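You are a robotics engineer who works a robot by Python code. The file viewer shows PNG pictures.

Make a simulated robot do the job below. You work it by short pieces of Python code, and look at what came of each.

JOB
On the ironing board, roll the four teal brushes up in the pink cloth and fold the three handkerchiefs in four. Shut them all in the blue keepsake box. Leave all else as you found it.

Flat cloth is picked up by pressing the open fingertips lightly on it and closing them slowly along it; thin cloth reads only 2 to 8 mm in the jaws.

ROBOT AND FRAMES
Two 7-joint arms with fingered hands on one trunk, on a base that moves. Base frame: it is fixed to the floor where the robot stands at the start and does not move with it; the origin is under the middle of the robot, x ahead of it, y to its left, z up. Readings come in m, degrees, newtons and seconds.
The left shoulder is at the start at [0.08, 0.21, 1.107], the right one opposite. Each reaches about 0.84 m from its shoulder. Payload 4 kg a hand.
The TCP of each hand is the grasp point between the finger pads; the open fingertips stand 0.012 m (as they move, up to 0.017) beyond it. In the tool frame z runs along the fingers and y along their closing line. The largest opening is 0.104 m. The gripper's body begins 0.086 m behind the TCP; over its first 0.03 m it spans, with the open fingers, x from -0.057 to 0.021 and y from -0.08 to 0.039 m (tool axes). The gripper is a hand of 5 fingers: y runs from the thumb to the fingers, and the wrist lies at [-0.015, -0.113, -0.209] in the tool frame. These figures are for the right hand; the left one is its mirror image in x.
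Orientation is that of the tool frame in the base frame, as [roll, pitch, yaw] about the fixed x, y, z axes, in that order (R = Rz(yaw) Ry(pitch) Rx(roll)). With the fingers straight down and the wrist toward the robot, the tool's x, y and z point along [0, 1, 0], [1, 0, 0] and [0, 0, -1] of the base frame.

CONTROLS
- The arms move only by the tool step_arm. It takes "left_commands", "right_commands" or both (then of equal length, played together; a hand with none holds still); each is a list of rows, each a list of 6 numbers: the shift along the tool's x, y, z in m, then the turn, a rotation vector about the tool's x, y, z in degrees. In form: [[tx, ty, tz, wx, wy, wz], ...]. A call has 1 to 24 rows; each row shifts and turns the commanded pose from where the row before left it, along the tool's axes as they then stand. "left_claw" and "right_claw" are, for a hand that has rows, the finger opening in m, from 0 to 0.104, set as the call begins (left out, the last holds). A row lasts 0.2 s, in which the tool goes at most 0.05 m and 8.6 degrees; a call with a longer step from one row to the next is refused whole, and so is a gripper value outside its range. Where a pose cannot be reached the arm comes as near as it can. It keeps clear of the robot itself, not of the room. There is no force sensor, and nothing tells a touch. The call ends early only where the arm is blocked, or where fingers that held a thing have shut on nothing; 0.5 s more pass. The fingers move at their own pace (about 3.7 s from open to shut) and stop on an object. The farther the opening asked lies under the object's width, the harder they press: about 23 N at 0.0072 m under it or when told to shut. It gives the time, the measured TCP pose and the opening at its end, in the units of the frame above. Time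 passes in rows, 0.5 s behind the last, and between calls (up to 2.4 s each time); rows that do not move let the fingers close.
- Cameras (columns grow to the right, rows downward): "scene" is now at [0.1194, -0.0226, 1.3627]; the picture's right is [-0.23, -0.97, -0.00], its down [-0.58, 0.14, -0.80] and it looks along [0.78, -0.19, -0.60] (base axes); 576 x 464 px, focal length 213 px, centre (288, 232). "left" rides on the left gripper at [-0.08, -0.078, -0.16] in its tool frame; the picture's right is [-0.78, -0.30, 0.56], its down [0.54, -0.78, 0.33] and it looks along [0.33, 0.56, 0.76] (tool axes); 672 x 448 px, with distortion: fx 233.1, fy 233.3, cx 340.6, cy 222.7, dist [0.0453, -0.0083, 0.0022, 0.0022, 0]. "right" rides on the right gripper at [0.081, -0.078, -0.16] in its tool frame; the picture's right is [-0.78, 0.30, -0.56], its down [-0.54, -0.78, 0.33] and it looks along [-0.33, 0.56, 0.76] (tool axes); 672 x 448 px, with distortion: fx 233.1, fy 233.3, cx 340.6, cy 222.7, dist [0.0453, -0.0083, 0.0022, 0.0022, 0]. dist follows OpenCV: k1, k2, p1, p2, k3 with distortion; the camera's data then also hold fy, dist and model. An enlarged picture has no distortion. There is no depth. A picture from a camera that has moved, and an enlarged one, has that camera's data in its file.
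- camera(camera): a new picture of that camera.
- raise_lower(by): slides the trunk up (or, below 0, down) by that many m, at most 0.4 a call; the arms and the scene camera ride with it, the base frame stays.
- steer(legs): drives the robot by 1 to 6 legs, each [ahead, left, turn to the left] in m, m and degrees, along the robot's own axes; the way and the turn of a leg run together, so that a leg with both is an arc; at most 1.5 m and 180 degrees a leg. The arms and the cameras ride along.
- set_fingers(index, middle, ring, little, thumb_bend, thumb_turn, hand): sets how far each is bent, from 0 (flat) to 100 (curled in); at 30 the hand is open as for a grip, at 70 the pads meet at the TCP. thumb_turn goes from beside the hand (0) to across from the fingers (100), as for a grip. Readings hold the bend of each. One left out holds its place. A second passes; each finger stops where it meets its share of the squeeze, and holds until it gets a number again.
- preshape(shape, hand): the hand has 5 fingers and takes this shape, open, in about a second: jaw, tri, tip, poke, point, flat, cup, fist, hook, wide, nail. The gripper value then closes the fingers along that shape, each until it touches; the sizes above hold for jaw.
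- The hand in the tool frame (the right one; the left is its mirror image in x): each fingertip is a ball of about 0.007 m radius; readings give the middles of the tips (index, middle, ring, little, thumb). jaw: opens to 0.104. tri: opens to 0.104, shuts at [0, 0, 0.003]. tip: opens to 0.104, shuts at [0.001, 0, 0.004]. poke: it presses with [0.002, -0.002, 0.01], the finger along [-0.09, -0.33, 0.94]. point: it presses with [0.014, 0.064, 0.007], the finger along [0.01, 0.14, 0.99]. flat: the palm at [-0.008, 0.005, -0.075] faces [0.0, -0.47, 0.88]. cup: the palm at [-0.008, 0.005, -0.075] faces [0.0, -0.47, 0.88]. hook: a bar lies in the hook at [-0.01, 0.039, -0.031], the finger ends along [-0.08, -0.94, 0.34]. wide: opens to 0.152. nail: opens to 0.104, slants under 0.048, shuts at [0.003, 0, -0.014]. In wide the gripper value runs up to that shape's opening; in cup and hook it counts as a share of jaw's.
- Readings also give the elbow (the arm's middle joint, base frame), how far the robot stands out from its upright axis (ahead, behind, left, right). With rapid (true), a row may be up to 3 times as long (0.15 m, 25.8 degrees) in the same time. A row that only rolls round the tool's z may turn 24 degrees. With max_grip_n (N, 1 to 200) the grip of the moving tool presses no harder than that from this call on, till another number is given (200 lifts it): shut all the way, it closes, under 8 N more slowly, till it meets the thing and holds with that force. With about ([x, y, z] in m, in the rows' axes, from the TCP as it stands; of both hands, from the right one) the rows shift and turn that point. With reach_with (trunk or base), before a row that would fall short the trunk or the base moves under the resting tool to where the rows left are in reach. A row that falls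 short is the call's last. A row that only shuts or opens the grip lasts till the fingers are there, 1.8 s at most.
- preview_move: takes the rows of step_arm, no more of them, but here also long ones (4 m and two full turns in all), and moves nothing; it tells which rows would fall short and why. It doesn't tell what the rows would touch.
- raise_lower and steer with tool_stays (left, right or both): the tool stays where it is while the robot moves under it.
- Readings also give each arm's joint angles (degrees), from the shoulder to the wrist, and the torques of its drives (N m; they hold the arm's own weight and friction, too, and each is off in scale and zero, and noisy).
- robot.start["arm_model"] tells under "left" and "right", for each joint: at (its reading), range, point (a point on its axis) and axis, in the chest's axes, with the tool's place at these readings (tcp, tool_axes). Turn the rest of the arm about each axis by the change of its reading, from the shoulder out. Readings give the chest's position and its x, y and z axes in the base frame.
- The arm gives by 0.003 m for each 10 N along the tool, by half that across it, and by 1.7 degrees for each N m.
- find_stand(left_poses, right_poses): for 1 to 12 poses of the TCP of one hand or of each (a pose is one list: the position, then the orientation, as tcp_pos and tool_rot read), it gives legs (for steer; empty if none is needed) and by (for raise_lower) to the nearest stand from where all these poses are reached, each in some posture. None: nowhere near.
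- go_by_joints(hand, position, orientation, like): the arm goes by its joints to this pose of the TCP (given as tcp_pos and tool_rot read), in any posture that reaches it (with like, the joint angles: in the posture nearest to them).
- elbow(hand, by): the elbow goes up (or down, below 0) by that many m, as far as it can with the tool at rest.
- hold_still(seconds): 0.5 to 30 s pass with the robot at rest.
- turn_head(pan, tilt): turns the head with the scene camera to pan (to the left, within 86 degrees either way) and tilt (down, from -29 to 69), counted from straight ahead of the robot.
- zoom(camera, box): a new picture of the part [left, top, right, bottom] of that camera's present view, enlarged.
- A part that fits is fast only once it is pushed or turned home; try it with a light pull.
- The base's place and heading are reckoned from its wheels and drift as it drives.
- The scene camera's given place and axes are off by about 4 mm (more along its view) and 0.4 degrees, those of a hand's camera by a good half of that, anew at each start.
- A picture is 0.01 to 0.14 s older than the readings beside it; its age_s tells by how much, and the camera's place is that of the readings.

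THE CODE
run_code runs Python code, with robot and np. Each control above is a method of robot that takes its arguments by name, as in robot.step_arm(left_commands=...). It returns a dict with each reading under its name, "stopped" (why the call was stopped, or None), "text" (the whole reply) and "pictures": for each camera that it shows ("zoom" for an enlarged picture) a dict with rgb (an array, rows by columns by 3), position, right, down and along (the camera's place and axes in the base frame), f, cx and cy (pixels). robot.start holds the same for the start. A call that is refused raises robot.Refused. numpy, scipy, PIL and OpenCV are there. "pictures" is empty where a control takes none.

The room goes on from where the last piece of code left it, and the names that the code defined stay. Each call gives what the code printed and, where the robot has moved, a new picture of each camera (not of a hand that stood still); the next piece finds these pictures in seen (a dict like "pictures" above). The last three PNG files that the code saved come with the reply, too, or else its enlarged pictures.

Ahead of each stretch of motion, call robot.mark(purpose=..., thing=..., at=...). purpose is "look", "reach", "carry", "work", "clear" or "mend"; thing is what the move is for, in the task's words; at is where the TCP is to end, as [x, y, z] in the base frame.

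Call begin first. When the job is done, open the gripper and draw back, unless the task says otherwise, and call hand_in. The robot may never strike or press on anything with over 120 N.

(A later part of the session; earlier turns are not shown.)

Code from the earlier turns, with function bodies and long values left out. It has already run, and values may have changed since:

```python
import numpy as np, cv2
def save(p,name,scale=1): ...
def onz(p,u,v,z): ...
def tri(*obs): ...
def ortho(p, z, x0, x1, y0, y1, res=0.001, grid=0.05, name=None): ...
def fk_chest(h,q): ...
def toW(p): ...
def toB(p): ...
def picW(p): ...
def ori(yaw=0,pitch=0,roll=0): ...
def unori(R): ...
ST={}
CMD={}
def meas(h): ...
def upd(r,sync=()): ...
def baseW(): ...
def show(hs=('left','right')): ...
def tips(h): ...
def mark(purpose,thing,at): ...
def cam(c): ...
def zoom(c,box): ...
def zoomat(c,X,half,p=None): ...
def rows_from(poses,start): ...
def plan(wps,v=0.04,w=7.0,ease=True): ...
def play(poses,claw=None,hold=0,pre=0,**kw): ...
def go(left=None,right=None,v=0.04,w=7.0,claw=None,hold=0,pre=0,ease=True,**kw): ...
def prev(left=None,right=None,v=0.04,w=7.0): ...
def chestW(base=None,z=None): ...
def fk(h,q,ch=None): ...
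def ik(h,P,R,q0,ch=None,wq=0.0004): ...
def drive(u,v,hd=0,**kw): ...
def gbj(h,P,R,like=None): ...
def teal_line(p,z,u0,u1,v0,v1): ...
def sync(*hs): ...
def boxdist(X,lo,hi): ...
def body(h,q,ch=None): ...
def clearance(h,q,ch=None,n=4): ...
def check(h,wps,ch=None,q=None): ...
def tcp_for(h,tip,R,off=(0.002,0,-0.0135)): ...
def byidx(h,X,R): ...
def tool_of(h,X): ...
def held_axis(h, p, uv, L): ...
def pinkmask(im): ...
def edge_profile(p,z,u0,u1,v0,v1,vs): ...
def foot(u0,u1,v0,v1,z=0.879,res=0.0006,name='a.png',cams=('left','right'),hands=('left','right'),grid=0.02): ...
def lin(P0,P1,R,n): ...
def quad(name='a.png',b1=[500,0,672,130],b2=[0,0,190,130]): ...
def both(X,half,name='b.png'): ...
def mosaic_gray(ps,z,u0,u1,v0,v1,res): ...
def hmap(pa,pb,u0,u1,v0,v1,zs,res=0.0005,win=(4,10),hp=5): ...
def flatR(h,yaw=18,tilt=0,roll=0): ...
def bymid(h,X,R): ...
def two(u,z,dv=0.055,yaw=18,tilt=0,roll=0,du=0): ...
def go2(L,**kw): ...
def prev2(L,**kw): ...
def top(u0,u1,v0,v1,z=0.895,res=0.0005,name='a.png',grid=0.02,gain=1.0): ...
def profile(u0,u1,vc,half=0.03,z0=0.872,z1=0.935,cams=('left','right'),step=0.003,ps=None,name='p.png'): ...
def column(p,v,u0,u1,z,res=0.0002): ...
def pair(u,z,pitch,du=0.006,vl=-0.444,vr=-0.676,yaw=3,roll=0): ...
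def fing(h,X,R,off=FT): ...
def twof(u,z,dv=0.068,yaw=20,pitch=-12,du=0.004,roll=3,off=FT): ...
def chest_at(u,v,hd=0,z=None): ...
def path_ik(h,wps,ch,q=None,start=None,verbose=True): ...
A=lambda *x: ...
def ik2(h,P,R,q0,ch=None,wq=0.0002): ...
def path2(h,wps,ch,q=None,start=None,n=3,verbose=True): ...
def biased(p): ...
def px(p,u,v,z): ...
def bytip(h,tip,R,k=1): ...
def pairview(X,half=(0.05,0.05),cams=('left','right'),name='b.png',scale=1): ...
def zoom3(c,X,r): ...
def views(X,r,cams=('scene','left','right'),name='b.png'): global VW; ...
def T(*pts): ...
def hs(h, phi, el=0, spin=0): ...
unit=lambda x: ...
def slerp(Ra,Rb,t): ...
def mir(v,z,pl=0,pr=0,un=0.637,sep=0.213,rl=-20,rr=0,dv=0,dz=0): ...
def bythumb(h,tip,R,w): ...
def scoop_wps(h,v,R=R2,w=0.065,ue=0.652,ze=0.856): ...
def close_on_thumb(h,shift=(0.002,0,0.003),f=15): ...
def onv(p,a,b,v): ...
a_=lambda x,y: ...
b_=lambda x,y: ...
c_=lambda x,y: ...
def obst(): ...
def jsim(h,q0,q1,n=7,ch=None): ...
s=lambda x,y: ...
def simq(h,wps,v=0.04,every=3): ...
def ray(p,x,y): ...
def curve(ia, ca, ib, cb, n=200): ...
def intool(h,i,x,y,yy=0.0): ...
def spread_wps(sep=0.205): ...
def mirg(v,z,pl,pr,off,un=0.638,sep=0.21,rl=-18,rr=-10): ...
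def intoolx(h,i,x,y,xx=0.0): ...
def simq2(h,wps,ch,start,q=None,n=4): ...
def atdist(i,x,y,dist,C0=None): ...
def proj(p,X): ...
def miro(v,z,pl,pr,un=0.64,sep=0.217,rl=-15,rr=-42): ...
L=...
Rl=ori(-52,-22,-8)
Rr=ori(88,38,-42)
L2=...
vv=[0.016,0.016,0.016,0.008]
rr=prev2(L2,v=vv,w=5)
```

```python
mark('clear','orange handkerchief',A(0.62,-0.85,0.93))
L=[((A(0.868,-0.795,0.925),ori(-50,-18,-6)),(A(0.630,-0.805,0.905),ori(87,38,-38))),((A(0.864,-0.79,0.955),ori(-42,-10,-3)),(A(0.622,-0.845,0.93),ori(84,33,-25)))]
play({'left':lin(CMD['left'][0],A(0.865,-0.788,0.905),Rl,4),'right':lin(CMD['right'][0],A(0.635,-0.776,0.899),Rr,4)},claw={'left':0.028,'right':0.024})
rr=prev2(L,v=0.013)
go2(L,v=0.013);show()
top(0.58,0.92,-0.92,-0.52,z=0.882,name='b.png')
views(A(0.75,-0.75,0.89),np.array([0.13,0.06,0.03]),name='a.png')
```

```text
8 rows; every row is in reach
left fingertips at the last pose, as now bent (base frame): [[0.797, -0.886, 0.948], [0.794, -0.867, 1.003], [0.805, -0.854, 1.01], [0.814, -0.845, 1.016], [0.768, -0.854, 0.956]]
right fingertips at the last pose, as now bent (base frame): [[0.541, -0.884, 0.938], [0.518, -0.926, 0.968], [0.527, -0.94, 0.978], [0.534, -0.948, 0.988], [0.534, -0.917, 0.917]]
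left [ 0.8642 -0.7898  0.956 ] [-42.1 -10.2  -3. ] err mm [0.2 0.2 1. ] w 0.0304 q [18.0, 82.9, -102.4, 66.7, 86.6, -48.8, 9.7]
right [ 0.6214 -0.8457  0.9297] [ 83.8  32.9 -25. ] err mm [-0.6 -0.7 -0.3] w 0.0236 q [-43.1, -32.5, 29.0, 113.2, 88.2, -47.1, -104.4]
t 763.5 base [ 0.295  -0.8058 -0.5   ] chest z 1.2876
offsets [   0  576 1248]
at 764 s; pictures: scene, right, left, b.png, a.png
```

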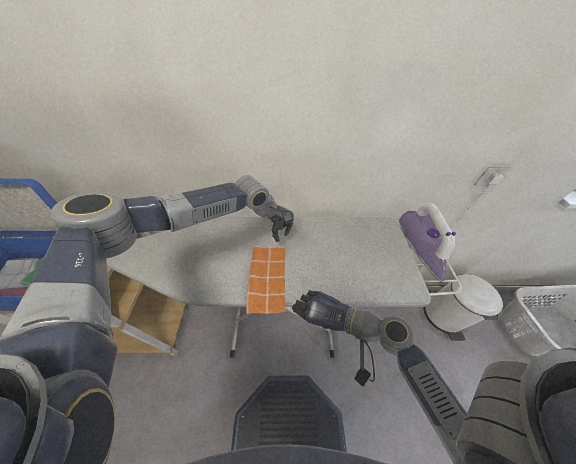

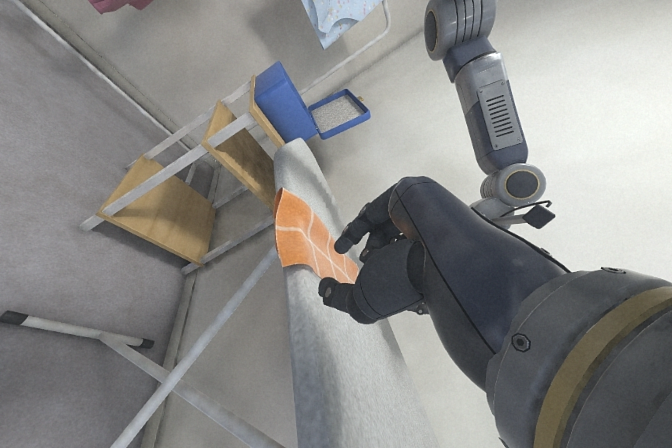

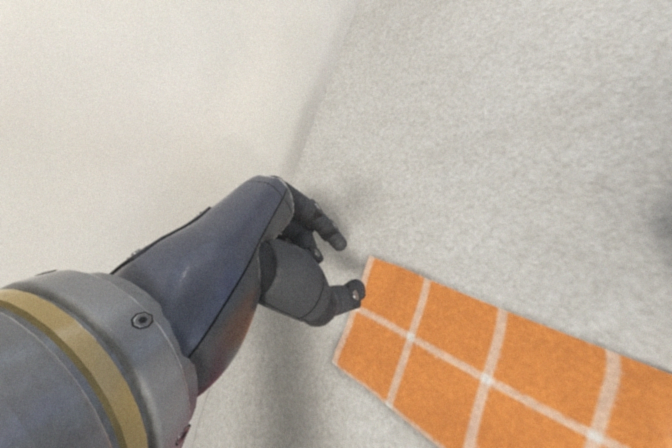

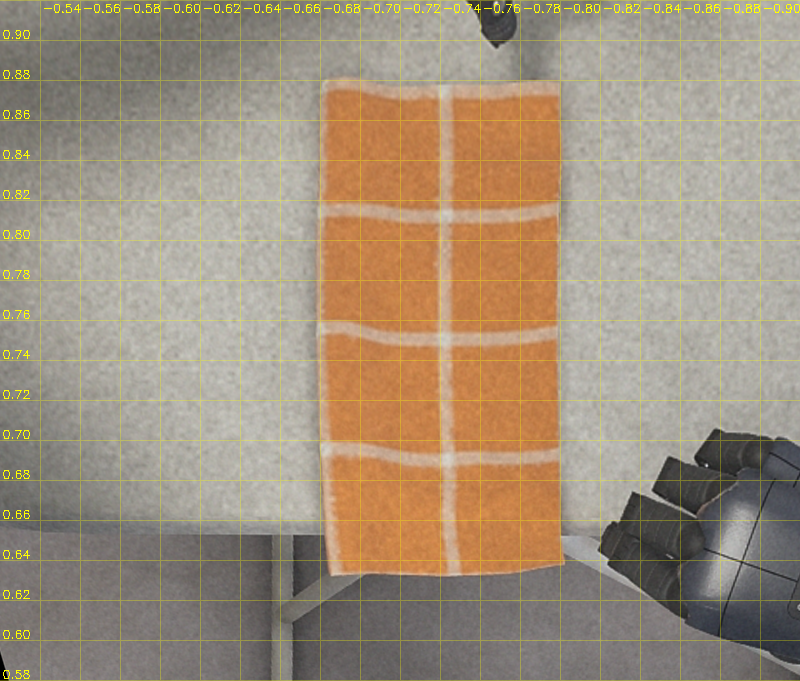

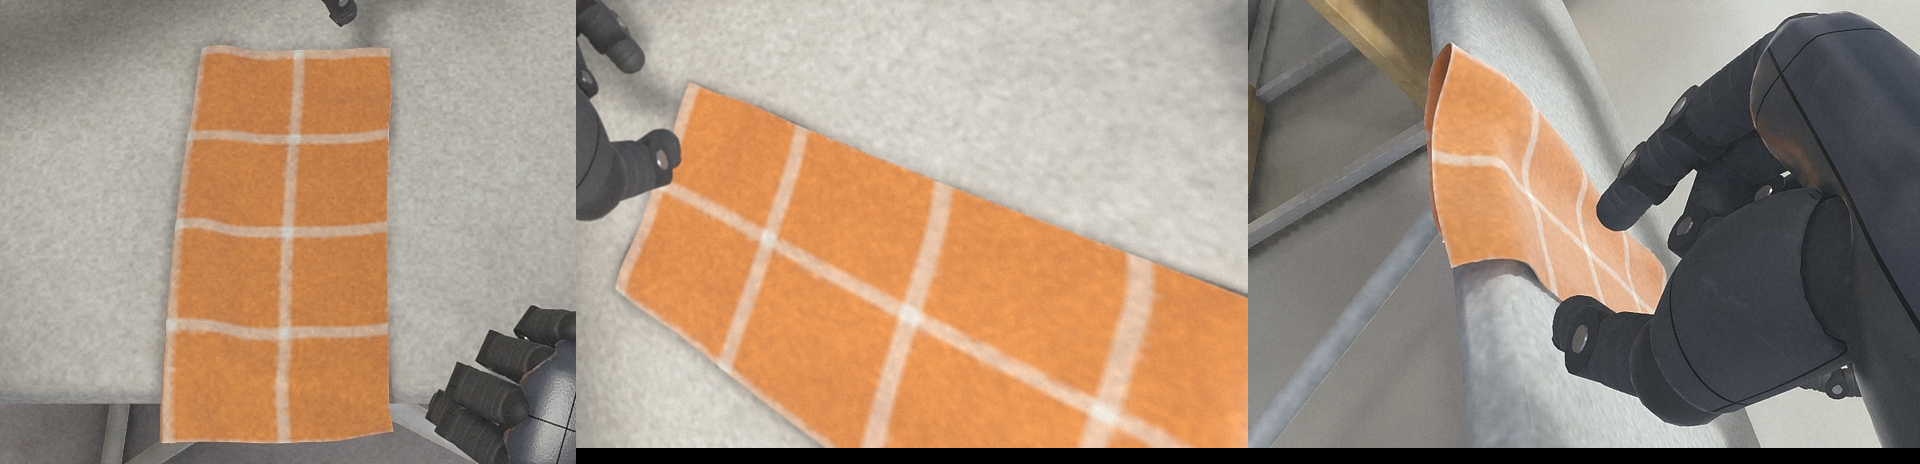

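```python
print('fold corner',T((161,442),(1452,44)),'mid',T((285,441),(1433,158)),'open',T((392,432),(1451,268)))
L=[((A(0.83,-0.768,0.985),ori(-22,5,0)),(A(0.68,-0.89,0.985),ori(68,22,-10))),
   ((A(0.785,-0.74,0.99),ori(-3,30,0)),(A(0.81,-0.925,1.02),ori(45,8,0)))]
rr=prev2(L,v=0.035);simq('left',[a for a,b in L]);simq('right',[b for a,b in L],every=2)
```

```text
fold corner (array([ 0.6301, -0.6852,  0.8859]), 0.0015) mid (array([ 0.6369, -0.7452,  0.8655]), 0.002) open (array([ 0.6418, -0.8008,  0.8655]), 0.0017)
10 rows; every row is in reach
left fingertips at the last pose, as now bent (base frame): [[0.73, -0.816, 0.998], [0.683, -0.801, 1.03], [0.68, -0.783, 1.035], [0.677, -0.771, 1.04], [0.692, -0.811, 0.977]]
right fingertips at the last pose, as now bent (base frame): [[0.73, -0.987, 1.019], [0.713, -1.012, 1.068], [0.72, -1.028, 1.074], [0.725, -1.038, 1.081], [0.7, -1.012, 1.015]]
   [  19.   84. -103.   70.   84.  -47.   15.] 0.0 [ 0.649 -0.478  1.258]
   [  29.   83. -104.   92.   49.  -49.   56.] 0.0 [ 0.624 -0.432  1.254]
   [  36.   71. -107.  108.   12.  -65.   83.] 0.0 [ 0.594 -0.412  1.195]
   [  38.   62. -116.  113.  -15.  -79.   96.] 0.0 [ 0.576 -0.416  1.154]
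  worst (0.106, 'hand', 'board')
   [-44. -31.  33. 115.  84. -50. -97.] 0.0 [ 0.244 -1.123  1.039]
   [-48. -18.  48. 119.  66. -69. -71.] 0.0 [ 0.29  -1.081  1.007]
   [-42.   7.  53. 117.  45. -93. -62.] 0.0 [ 0.379 -0.986  0.989]
   [ -33.   26.   47.  108.   25. -102.  -57.] 0.0 [ 0.465 -0.937  1.013]
   [ -29.   35.   43.   99.   15. -100.  -53.] 0.0 [ 0.505 -0.925  1.033]
  worst (0.066, 'hand', 'board')
at 764 s; pictures: scene
```

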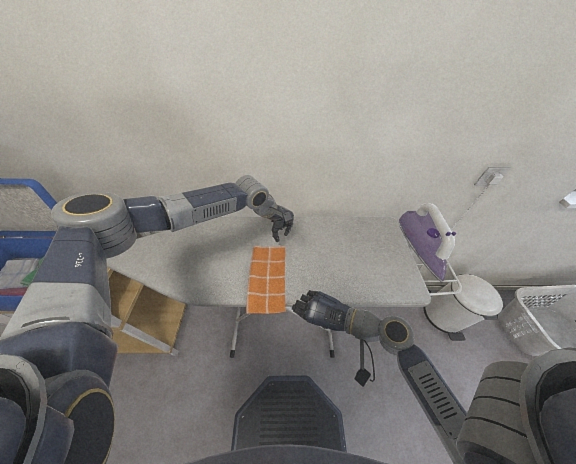

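```python
L=[((A(0.82,-0.768,0.985),ori(-22,5,0)),(A(0.67,-0.90,0.98),ori(68,22,-10))),
   ((A(0.755,-0.742,0.975),ori(-3,32,0)),(A(0.785,-0.945,1.01),ori(45,8,0)))]
rr=prev2(L,v=0.035)
if 'every row is in reach' in rr['text']:
    mark('reach','orange handkerchief',A(0.65,-0.742,0.89))
    go2(L,v=0.035,claw={'left':0.06})
    drive(0.145,-0.805,0);show()
    views(A(0.645,-0.742,0.87),np.array([0.03,0.07,0.03]),name='a.png')
```

```text
10 rows; every row is in reach
left fingertips at the last pose, as now bent (base frame): [[0.7, -0.815, 0.984], [0.652, -0.8, 1.014], [0.648, -0.782, 1.019], [0.646, -0.77, 1.024], [0.663, -0.81, 0.961]]
right fingertips at the last pose, as now bent (base frame): [[0.704, -1.005, 1.009], [0.686, -1.029, 1.058], [0.693, -1.046, 1.064], [0.699, -1.055, 1.071], [0.674, -1.029, 1.005]]
left [ 0.6056 -0.7372  0.9758] [-2.3 31.8 -0.1] err mm [0. 0. 0.] w 0.058 q [34.6, 63.4, -125.0, 115.3, -19.5, -86.4, 105.5]
right [ 0.6366 -0.9397  1.0109] [45.6  8.  -0.1] err mm [0. 0. 0.] w 0.0236 q [-34.5, 33.4, 54.1, 105.0, 13.9, -104.1, -59.0]
t 768.0 base [ 0.1429 -0.8054  0.2   ] chest z 1.2872
offsets [   0  576 1248]
at 768 s; pictures: scene, right, left, a.png
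```

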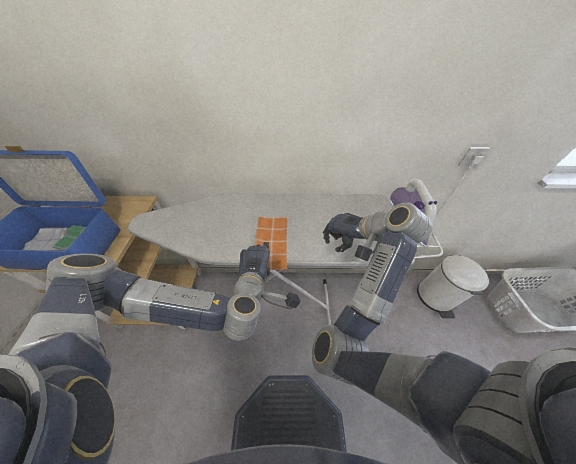

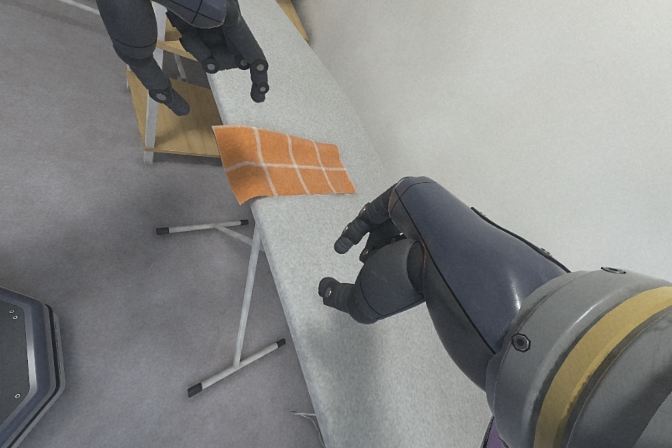

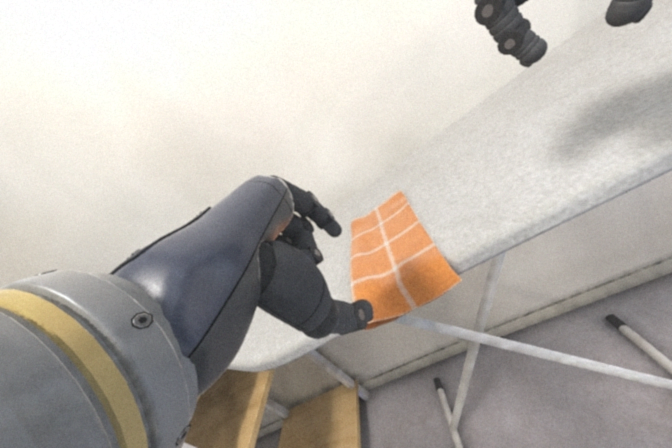

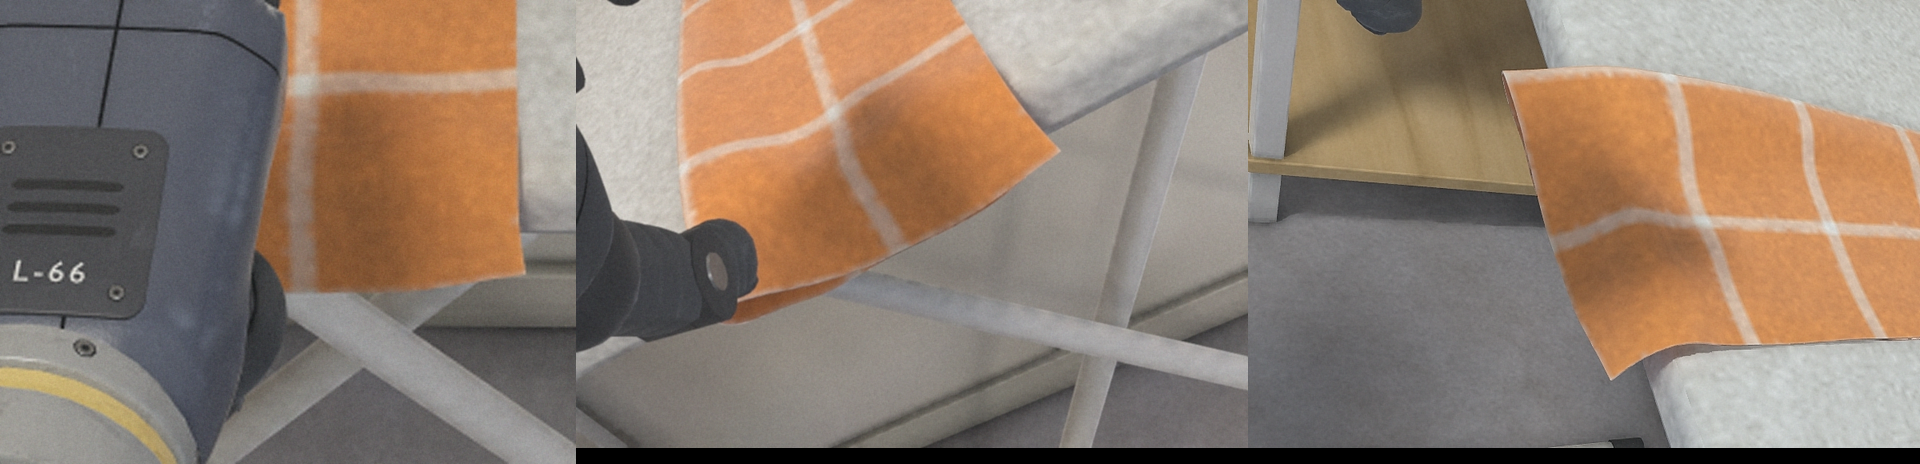

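```python
X,e=T((305,293),(900,250),(1555,243));print(X,e,'open',T((525,274),(1061,150),(1611,380)),'cross',T((305,85),(833,116),(1699,222)))
vS=-0.738;wS=0.058;RS=ori(0,68,0)
ue,ze=X[0],X[2]
sc=[(A(0.595,vS,0.92),ori(0,52,0))]+[bythumb('left',p,RS,wS) for p in([0.615,vS,ze-0.022],[ue+0.009,vS,ze-0.021],[ue+0.007,vS,ze-0.009],[0.643,vS,0.868])]
vv=[0.03,0.02,0.009,0.005,0.005]
rr=prev(sc,v=vv);simq('left',sc)
for p,R in sc: print((p+R@A(0,-0.0372,0.003)).round(3),(p+R@A(0,0.0372,0.003)).round(3))
```

```text
[ 0.6365 -0.7458  0.8673] 0.0013 open (array([ 0.641 , -0.8024,  0.8682]), 0.0014) cross (array([ 0.688 , -0.7437,  0.8829]), 0.0016)
15 rows; every row is in reach
left fingertips at the last pose, as now bent (base frame): [[0.597, -0.8, 0.936], [0.535, -0.786, 0.917], [0.528, -0.769, 0.917], [0.523, -0.756, 0.919], [0.568, -0.798, 0.867]]
   [  34.   62. -127.  113.  -24.  -88.  108.] 0.0 [ 0.436 -0.428  1.155]
   [  28.   50. -139.   95.  -46.  -99.  123.] 0.0 [ 0.427 -0.468  1.107]
   [  18.   41. -136.   64.  -56. -101.  138.] 0.0 [ 0.415 -0.515  1.071]
   [  19.   45. -135.   69.  -55. -100.  136.] 0.0 [ 0.427 -0.506  1.085]
  worst (0.026, 'hand', 'board')
[ 0.574 -0.738  0.889] [ 0.62  -0.738  0.947]
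[ 0.615 -0.738  0.845] [ 0.643 -0.738  0.914]
[ 0.646 -0.738  0.846] [ 0.673 -0.738  0.915]
[ 0.644 -0.738  0.858] [ 0.671 -0.738  0.927]
[ 0.643 -0.738  0.868] [ 0.671 -0.738  0.937]
at 768 s; pictures: scene
```

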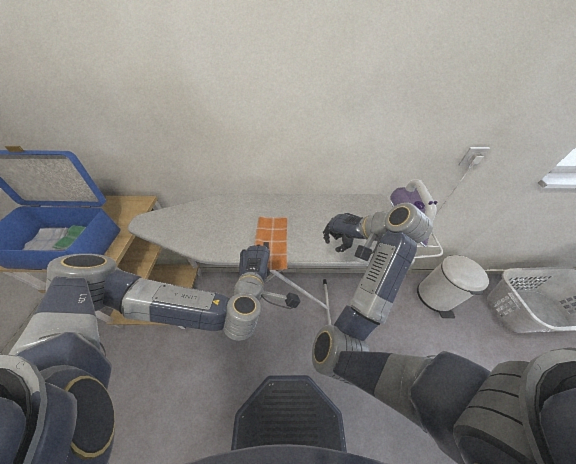

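```python
vS=-0.740
sc=[(A(0.595,vS,0.92),ori(0,52,0))]+[bythumb('left',p,RS,wS) for p in([0.615,vS,0.845],[0.644,vS,0.845],[0.6432,vS,0.857],[0.643,vS,0.868])]
go(sc,v=vv);show(['left']);print(tips('left')[[0,4]].round(4))
views(A(0.64,-0.745,0.878),np.array([0.025,0.06,0.02]),cams=('left','right'),name='a.png')
```

```text
left [ 0.6544 -0.7403  0.9036] [ 0.2 68.1 -0.3] err mm [ 0.2 -0.3 -0. ] w 0.0583 q [29.8, 36.5, -127.7, 68.7, -71.9, -90.6, 130.7]
t 771.3 base [ 0.143  -0.8055  0.2   ] chest z 1.2874
[[ 0.6719 -0.7406  0.9355]
 [ 0.6427 -0.7401  0.8672]]
offsets [  0 672]
at 771 s; pictures: scene, left, a.png
```

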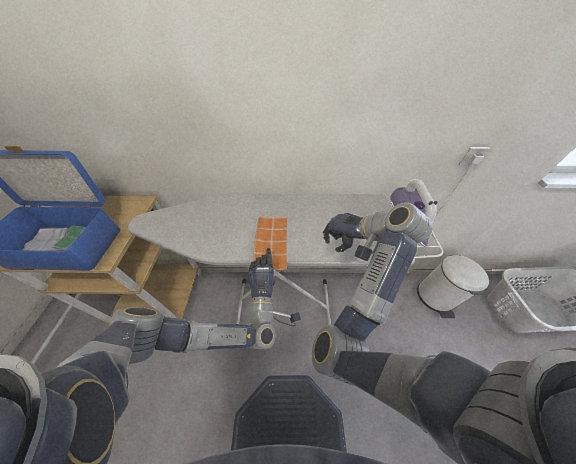

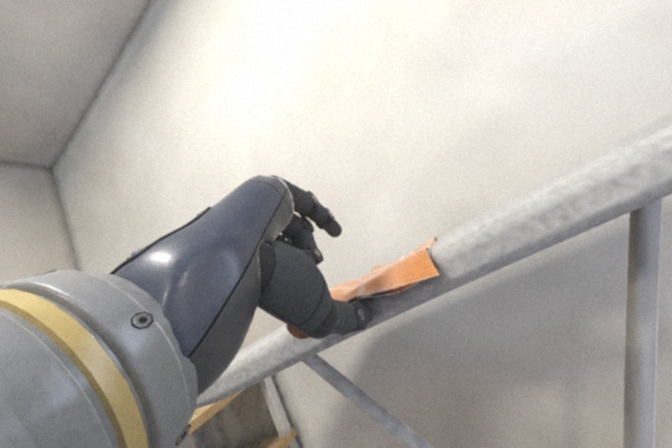

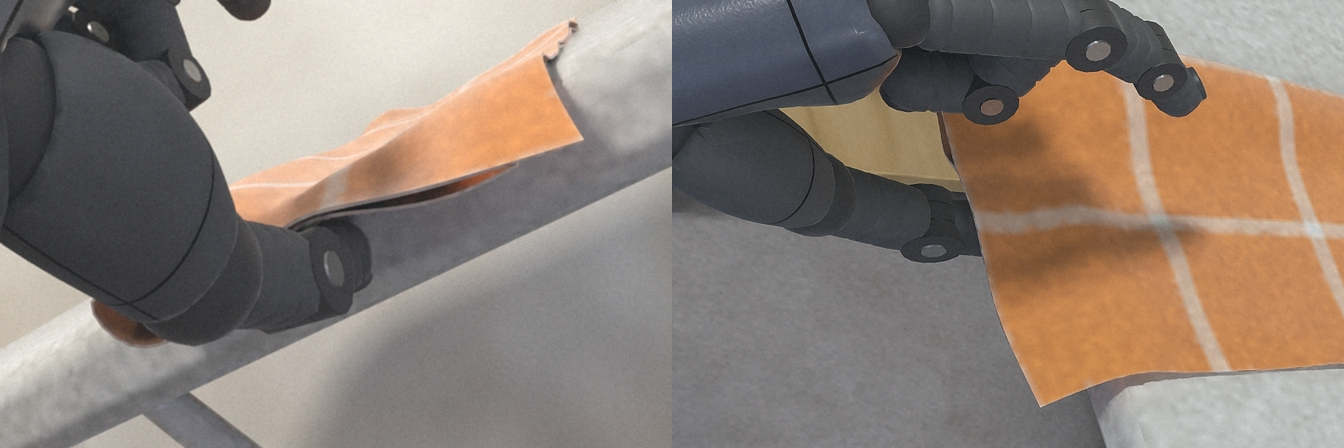

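```python
P,R=CMD['left']
play({'left':lin(P,A(0.649,vS,0.895),R,10)},claw={'left':0.0},hold=3,max_grip_n=15);show(['left']);print(np.round(ST['left_fingertips'],4)[[0,4]])
views(A(0.64,-0.745,0.882),np.array([0.025,0.06,0.02]),cams=('left','right'),name='c.png')
wp=[(A(0.605,vS,0.912),ori(0,58,0)),(A(0.568,vS,0.93),ori(0,42,0)),(A(0.545,vS,0.947),ori(0,28,0))]
rr=prev(wp,v=0.012);simq('left',wp)
```

```text
left [ 0.6489 -0.7402  0.8951] [ 0.3 68.2 -0.3] err mm [-0.1 -0.2  0.1] w 0.0 q [29.5, 35.4, -128.1, 67.1, -72.4, -91.2, 131.8]
t 774.3 base [ 0.143  -0.8055  0.2   ] chest z 1.2874
[[-0.003   0.0042  0.0043]
 [ 0.0003 -0.0103  0.0046]]
offsets [  0 672]
12 rows; every row is in reach
left fingertips at the last pose, as now bent (base frame): [[0.475, -0.793, 0.945], [0.443, -0.779, 0.99], [0.439, -0.762, 0.996], [0.437, -0.751, 1.001], [0.463, -0.789, 0.939]]
   [  32.   36. -131.   72.  -71.  -91.  128.] 0.0 [ 0.372 -0.478  1.053]
   [  42.   42. -138.   99.  -56.  -90.  112.] 0.0 [ 0.369 -0.44   1.074]
   [  46.   44. -132.  116.  -36.  -89.   96.] 0.0 [ 0.364 -0.425  1.082]
   [  46.   44. -130.  118.  -33.  -89.   94.] 0.0 [ 0.363 -0.425  1.081]
  worst (0.045, 'hand', 'board')
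at 774 s; pictures: scene, left, c.png
```

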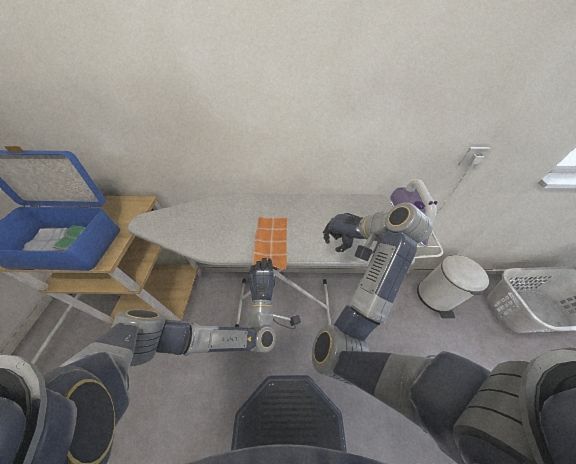

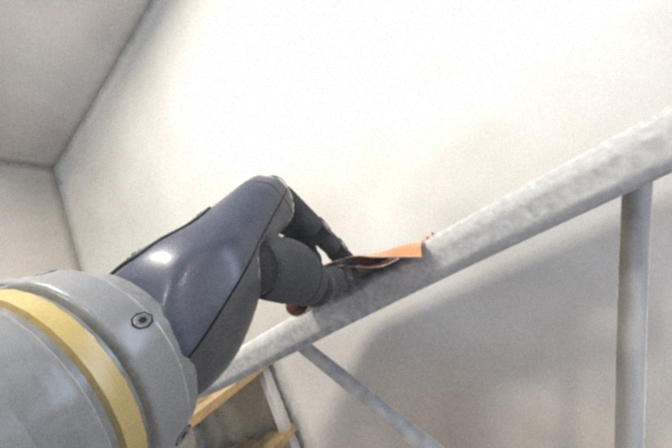

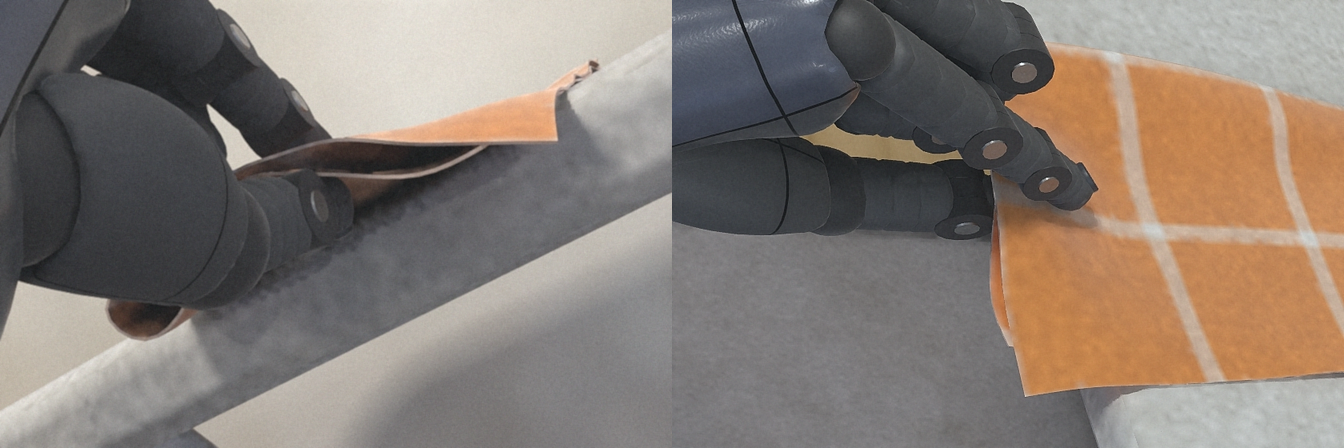

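```python
wp=[(A(0.605,vS,0.912),ori(0,58,0)),(A(0.567,vS,0.93),ori(0,42,0)),(A(0.543,vS,0.947),ori(0,28,0))]
mark('work','orange handkerchief',A(0.726,vS,0.908))
go(wp,v=0.012,w=6);show(['left'])
top(0.52,0.86,-0.92,-0.56,z=0.882,name='b.png')
views([0.65,-0.74,0.90],np.array([0.10,0.07,0.04]),('left','right'),'a.png')
wp=[(A(0.576,-0.739,0.985),ori(0,13,0)),(A(0.642,-0.738,0.99),ori(0,-6,0)),(A(0.693,-0.737,0.96),ori(0,-20,0))]
rr=prev(wp,v=0.015);simq('left',wp+[(A(0.75,-0.737,0.912),ori(0,-33,0))],every=3)
```

```text
left [ 0.5424 -0.7403  0.9474] [-0.1 28.2 -0.1] err mm [-0.6 -0.3  0.4] w 0.0 q [48.0, 42.8, -131.5, 118.2, -34.7, -88.8, 92.6]
t 777.2 base [ 0.143  -0.8055  0.2   ] chest z 1.2874
offsets [  0 672]
14 rows; every row is in reach
left fingertips at the last pose, as now bent (base frame): [[0.619, -0.804, 0.955], [0.636, -0.795, 1.016], [0.638, -0.779, 1.022], [0.639, -0.767, 1.028], [0.607, -0.801, 0.959]]
   [  47.   43. -126.  120.  -29.  -88.   88.] 0.0 [ 0.353 -0.425  1.075]
   [ 36.  49. -92. 115.   9. -90.  68.] 0.0 [ 0.394 -0.444  1.09 ]
   [ 23.  59. -73.  88.  37. -89.  53.] 0.0 [ 0.448 -0.474  1.128]
   [  3.  68. -64.  38.  53. -81.  30.] 0.0 [ 0.494 -0.558  1.165]
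   [ -3.  70. -62.  24.  55. -79.  24.] 0.0 [ 0.502 -0.587  1.177]
  worst (0.038, 'hand', 'board')
at 777 s; pictures: scene, left, b.png, a.png
```

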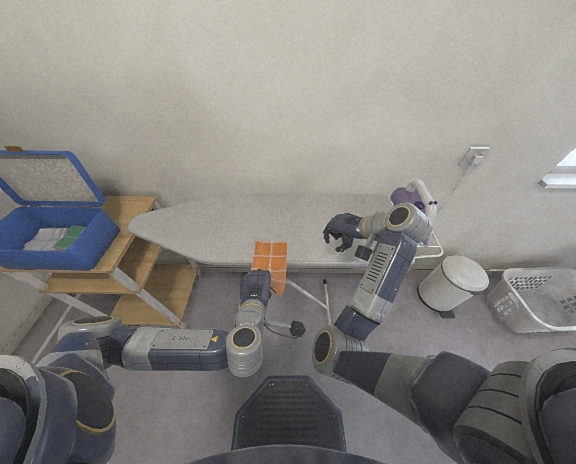

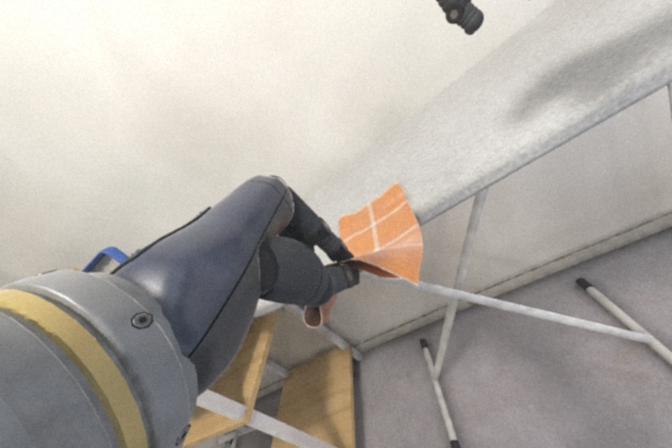

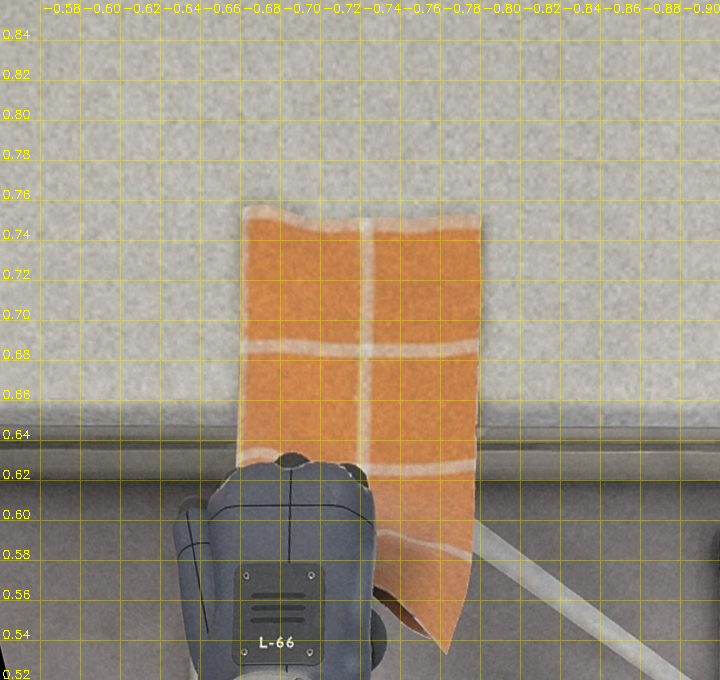

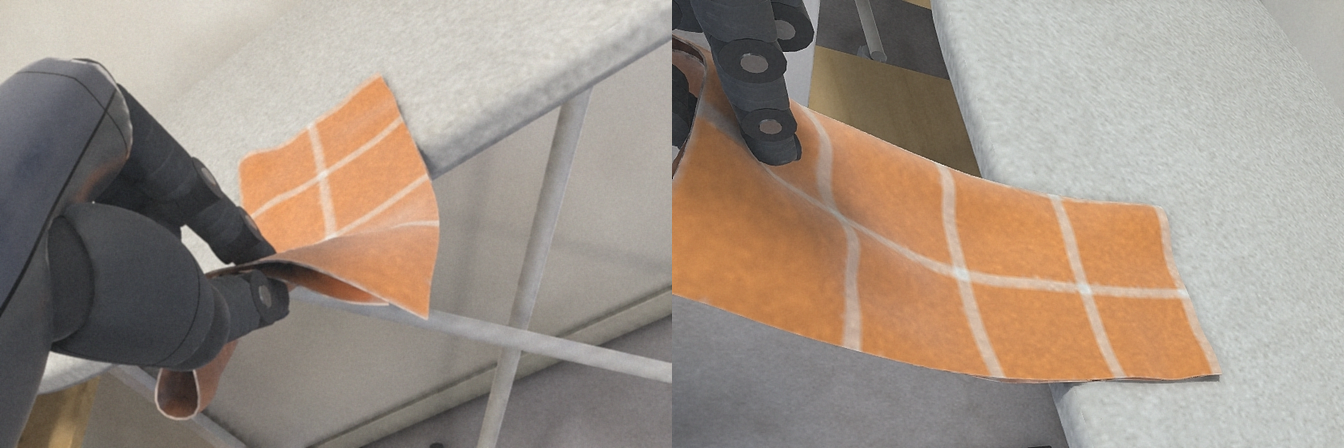

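```python
wp=[(A(0.578,-0.740,0.984),ori(0,13,0)),(A(0.641,-0.740,0.988),ori(0,-6,0)),(A(0.692,-0.740,0.96),ori(0,-20,0))]
go(wp,v=0.015,w=5);show(['left'])
views([0.68,-0.741,0.915],np.array([0.09,0.07,0.05]),('scene','left','right'),'a.png')
```

```text
left [ 0.6919 -0.7405  0.9605] [  0.1 -20.1  -0. ] err mm [-0.1 -0.5  0.5] w 0.0 q [16.3, 60.5, -66.8, 72.5, 42.1, -88.4, 45.4]
t 780.3 base [ 0.143  -0.8055  0.2   ] chest z 1.2871
offsets [   0  576 1248]
at 781 s; pictures: scene, left, a.png
```

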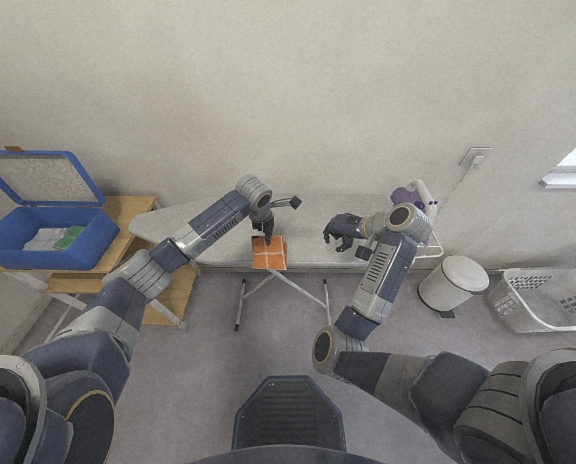

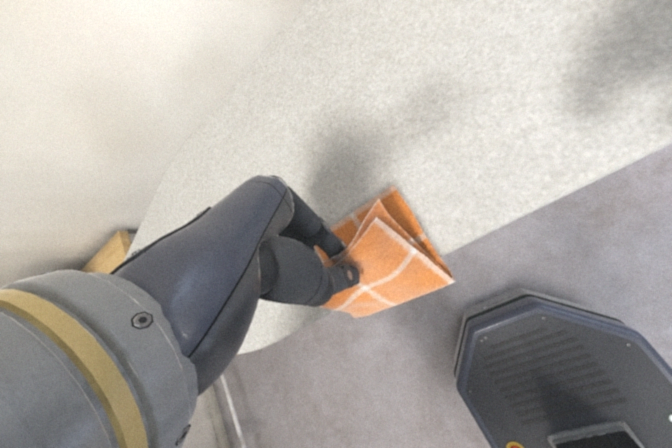

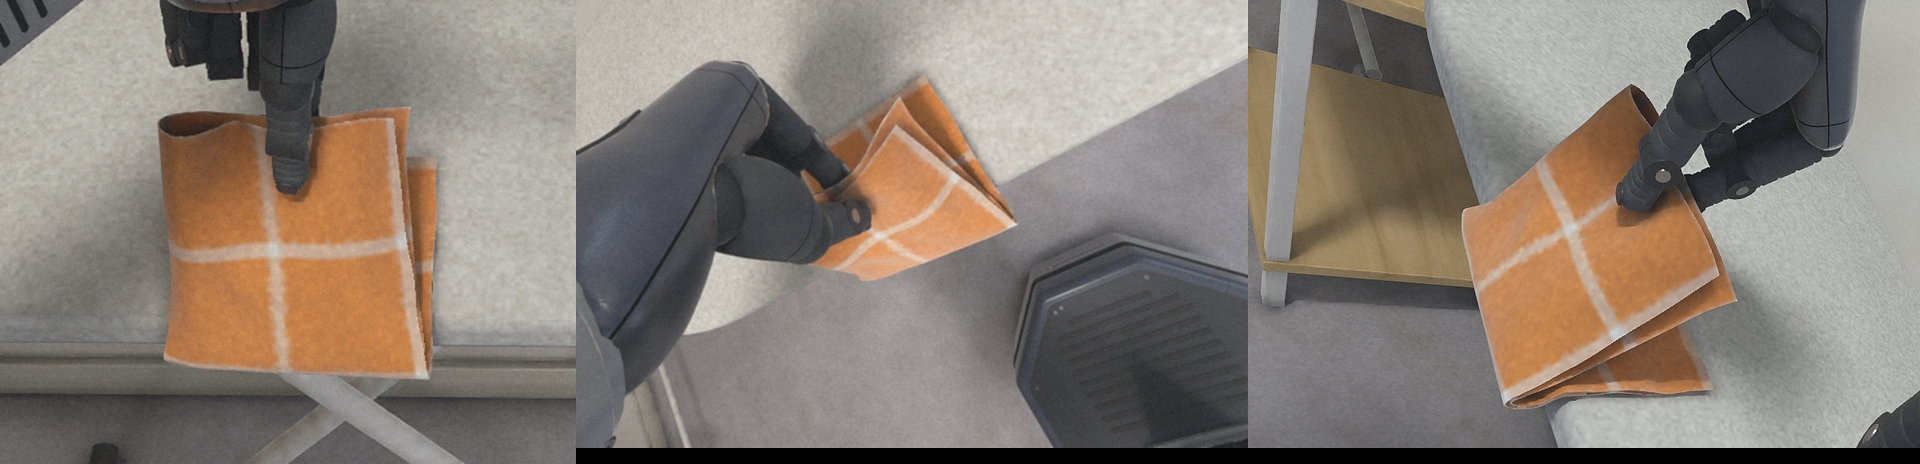

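```python
print('fold R',T((428,378),(1016,224),(1505,402)),'fold L',T((164,358),(863,279),(1463,212)))
print('low far R',T((437,160),(921,76),(1712,390)),'inner top R',T((410,107),(900,97),(1737,301)),'outer top R',T((393,119),(896,125),(1719,273)),'top L',T((159,124),(1634,85)))
```

```text
fold R (array([ 0.633 , -0.7979,  0.8757]), 0.0019) fold L (array([ 0.6447, -0.6788,  0.871 ]), 0.0016)
low far R (array([ 0.7488, -0.8002,  0.8835]), 0.0015) inner top R (array([ 0.7254, -0.7899,  0.9529]), 0.0014) outer top R (array([ 0.7115, -0.7825,  0.9626]), 0.0015) top L (array([ 0.6956, -0.684 ,  0.9765]), 0.0011)
at 781 s; pictures: none, as the robot has not moved
```

```python
Rq=ori(-1,-33,0);v_=-0.743
wp=[(A(0.713,-0.742,0.935),ori(-1,-28,0)),(A(0.725,v_,0.908),Rq)]
rr=prev(wp+[(A(0.746,v_,0.913),Rq)],v=0.01)
if 'every row is in reach' in rr['text']:
    go(wp,v=0.01,w=4)
    mark('clear','orange handkerchief',A(0.745,v_,0.95))
    play({'left':lin(A(0.725,v_,0.908),A(0.746,v_,0.913),Rq,7)},claw={'left':0.042})
    show(['left']);print(tips('left')[[0,4]].round(3))
    views([0.695,-0.741,0.893],np.array([0.08,0.07,0.03]),('scene','left','right'),'a.png')
```

```text
10 rows; every row is in reach
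left fingertips at the last pose, as now bent (base frame): [[0.671, -0.815, 0.908], [0.701, -0.808, 0.964], [0.704, -0.791, 0.97], [0.707, -0.78, 0.975], [0.66, -0.811, 0.915]]
left [ 0.7454 -0.7427  0.9128] [ -1.  -32.8   0.1] err mm [-0.6  0.3 -0.2] w 0.0415 q [-1.4, 68.5, -60.0, 29.2, 52.1, -80.8, 25.4]
t 785.1 base [ 0.143  -0.8055  0.2   ] chest z 1.2871
[[ 0.768 -0.742  0.894]
 [ 0.719 -0.742  0.926]]
offsets [   0  576 1248]
at 785 s; pictures: scene, left, a.png
```

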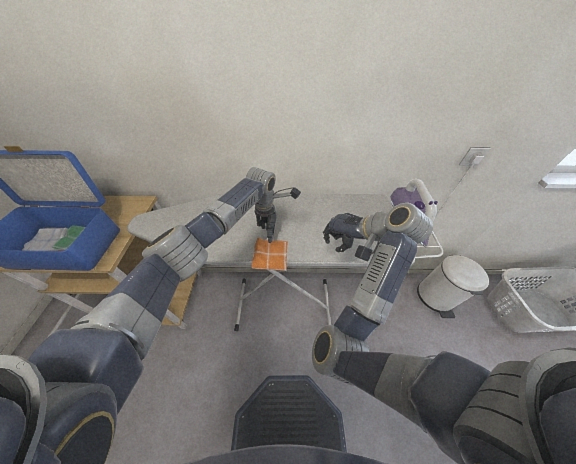

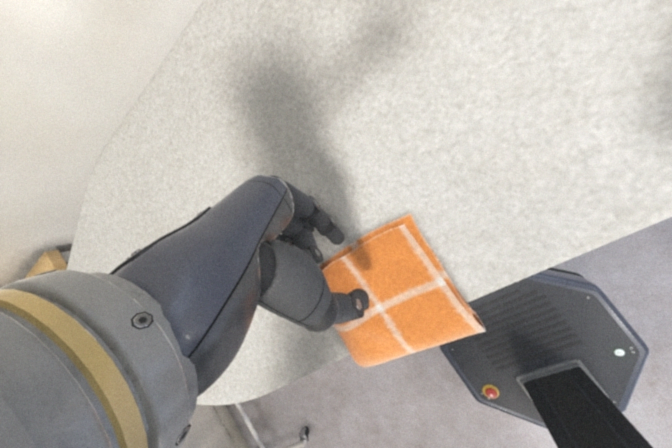

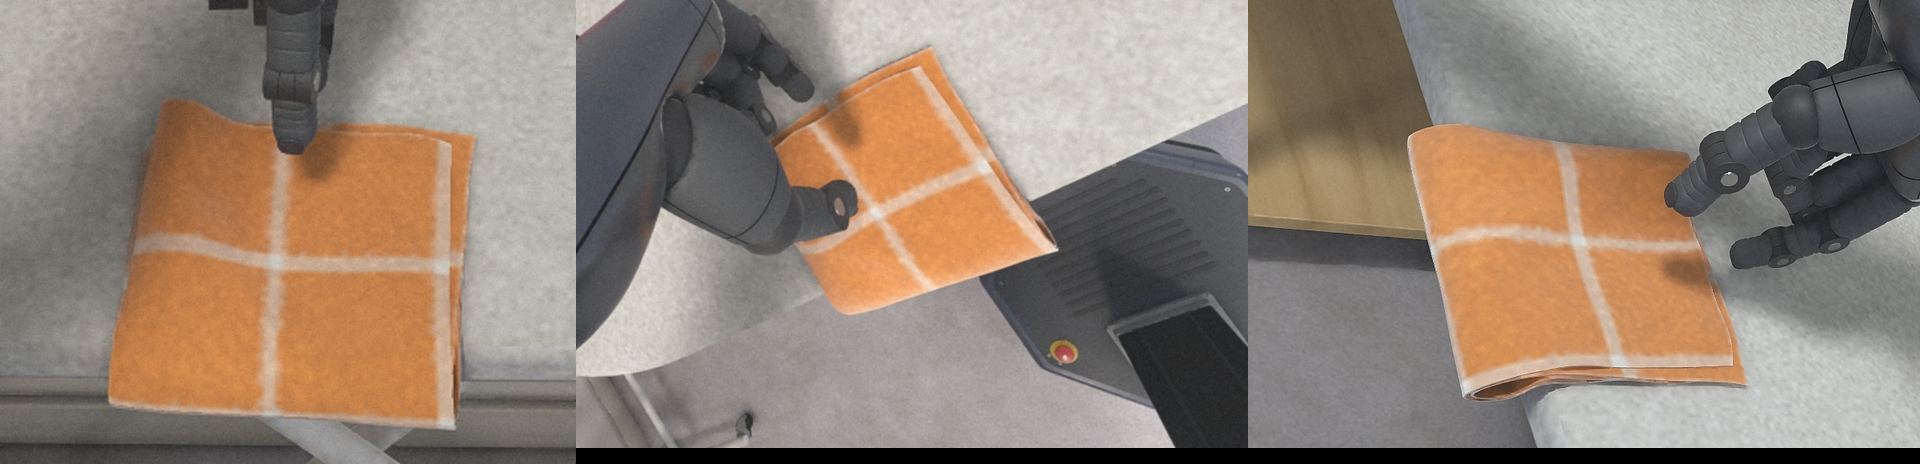

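```python
FR=T((457,428),(1057,249),(1466,396));FL=T((110,402),(845,314),(1409,138));FM=T((270,415),(933,290),(1432,247));print(FR,FL,FM)
vS=-0.741;wS=0.05;RS=ori(0,62,0)
lw=[(A(0.742,-0.742,0.95),ori(0,-22,0)),(A(0.66,-0.741,0.975),ori(0,15,0)),(A(0.602,vS,0.92),ori(0,50,0)),bythumb('left',[0.612,vS,0.850],RS,wS),bythumb('left',[0.640,vS,0.850],RS,wS),bythumb('left',[0.6435,vS,0.868],RS,wS)]
vv=[0.015,0.035,0.03,0.02,0.008,0.006]
rr=prev(lw,v=vv);simq('left',lw)
if 'every row is in reach' in rr['text'] and 0.625<FM[0][0]<0.645 and FM[0][2]>0.868:
    mark('reach','orange handkerchief',A(0.65,vS,0.89))
    go(lw,v=vv,claw={'left':wS});show(['left']);print(tips('left')[[0,4]].round(4))
    views([0.655,vS,0.885],np.array([0.035,0.065,0.02]),('left','right'),'a.png')
```

```text
(array([ 0.6327, -0.7985,  0.8725]), 0.0016) (array([ 0.6437, -0.677 ,  0.8703]), 0.0013) (array([ 0.6377, -0.733 ,  0.8725]), 0.0014)
24 rows; every row is in reach
left fingertips at the last pose, as now bent (base frame): [[0.598, -0.803, 0.923], [0.538, -0.788, 0.917], [0.531, -0.771, 0.918], [0.526, -0.759, 0.921], [0.57, -0.8, 0.872]]
   [  1.  68. -61.  34.  51. -81.  28.] 0.0 [ 0.497 -0.571  1.166]
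   [ 16.  60. -67.  71.  35. -81.  46.] 0.0 [ 0.463 -0.504  1.129]
   [ 29.  48. -80. 100.   9. -80.  60.] 0.0 [ 0.403 -0.467  1.081]
   [  46.   38. -109.  109.  -27.  -74.   77.] 0.0 [ 0.341 -0.442  1.055]
   [  50.   37. -134.   97.  -61.  -80.  108.] 0.0 [ 0.335 -0.438  1.055]
   [  36.   32. -124.   70.  -75.  -81.  128.] 0.0 [ 0.35  -0.48   1.039]
   [  37.   34. -125.   74.  -74.  -81.  125.] 0.0 [ 0.352 -0.472  1.044]
  worst (0.027, 'hand', 'board')
left [ 0.6555 -0.7405  0.8989] [-0.3 62.   0.4] err mm [-1.   0.5  0.2] w 0.0484 q [42.4, 30.4, -123.7, 74.2, -79.6, -77.1, 124.0]
t 790.8 base [ 0.143  -0.8055  0.2   ] chest z 1.2872
[[ 0.6742 -0.7404  0.9255]
 [ 0.643  -0.7403  0.868 ]]
offsets [  0 672]
at 791 s; pictures: scene, left, a.png
```

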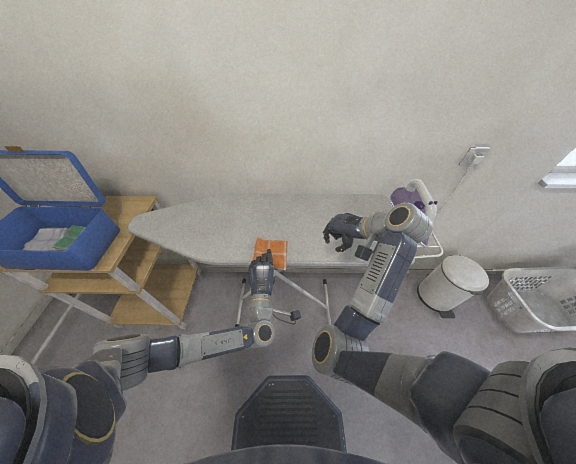

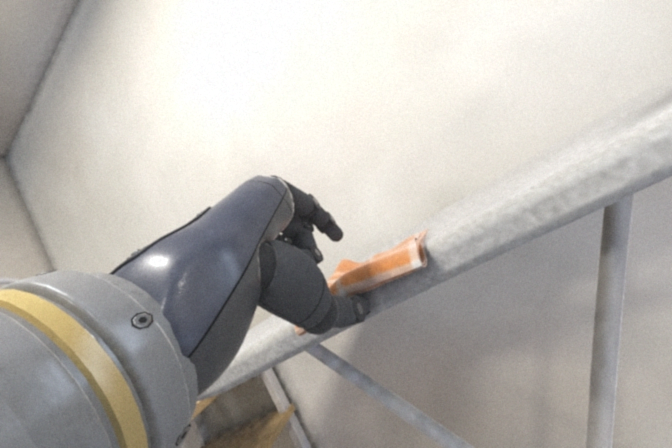

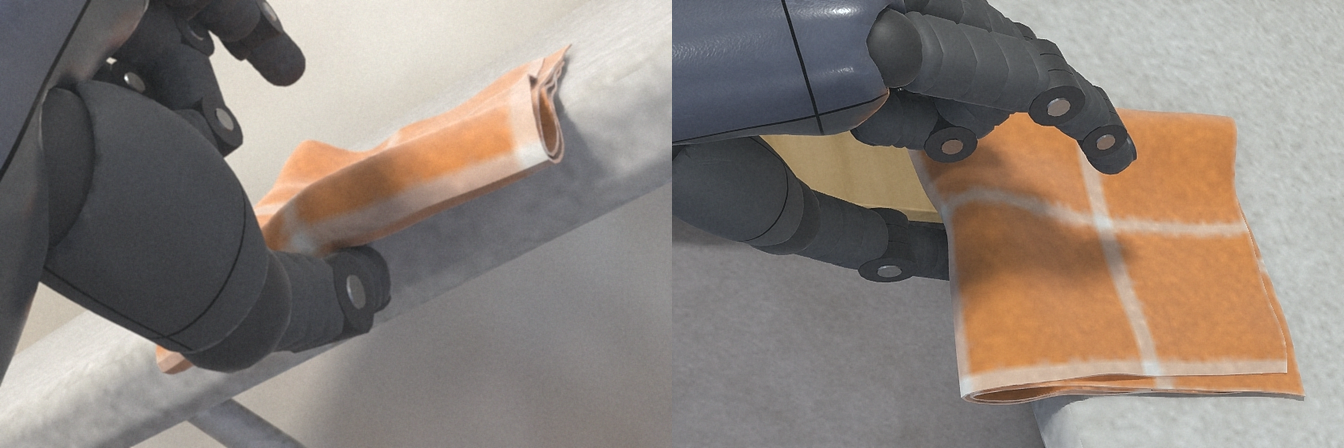

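```python
P,R=CMD['left']
play({'left':lin(P,A(0.652,vS,0.893),R,8)},claw={'left':0.0},hold=3,max_grip_n=15);show(['left']);print(np.round(ST['left_fingertips'],4)[[0,4]])
views([0.655,vS,0.885],np.array([0.035,0.065,0.02]),('left','right'),'a.png')
```

```text
left [ 0.6511 -0.7409  0.8936] [-0.1 62.   0.2] err mm [-0.9  0.1  0.6] w 0.0 q [42.4, 29.9, -124.4, 73.3, -80.0, -77.8, 124.8]
t 794.8 base [ 0.143  -0.8055  0.2   ] chest z 1.2872
[[-0.0018  0.003   0.003 ]
 [ 0.001  -0.0118  0.0039]]
offsets [  0 672]
at 795 s; pictures: scene, left, a.png
```

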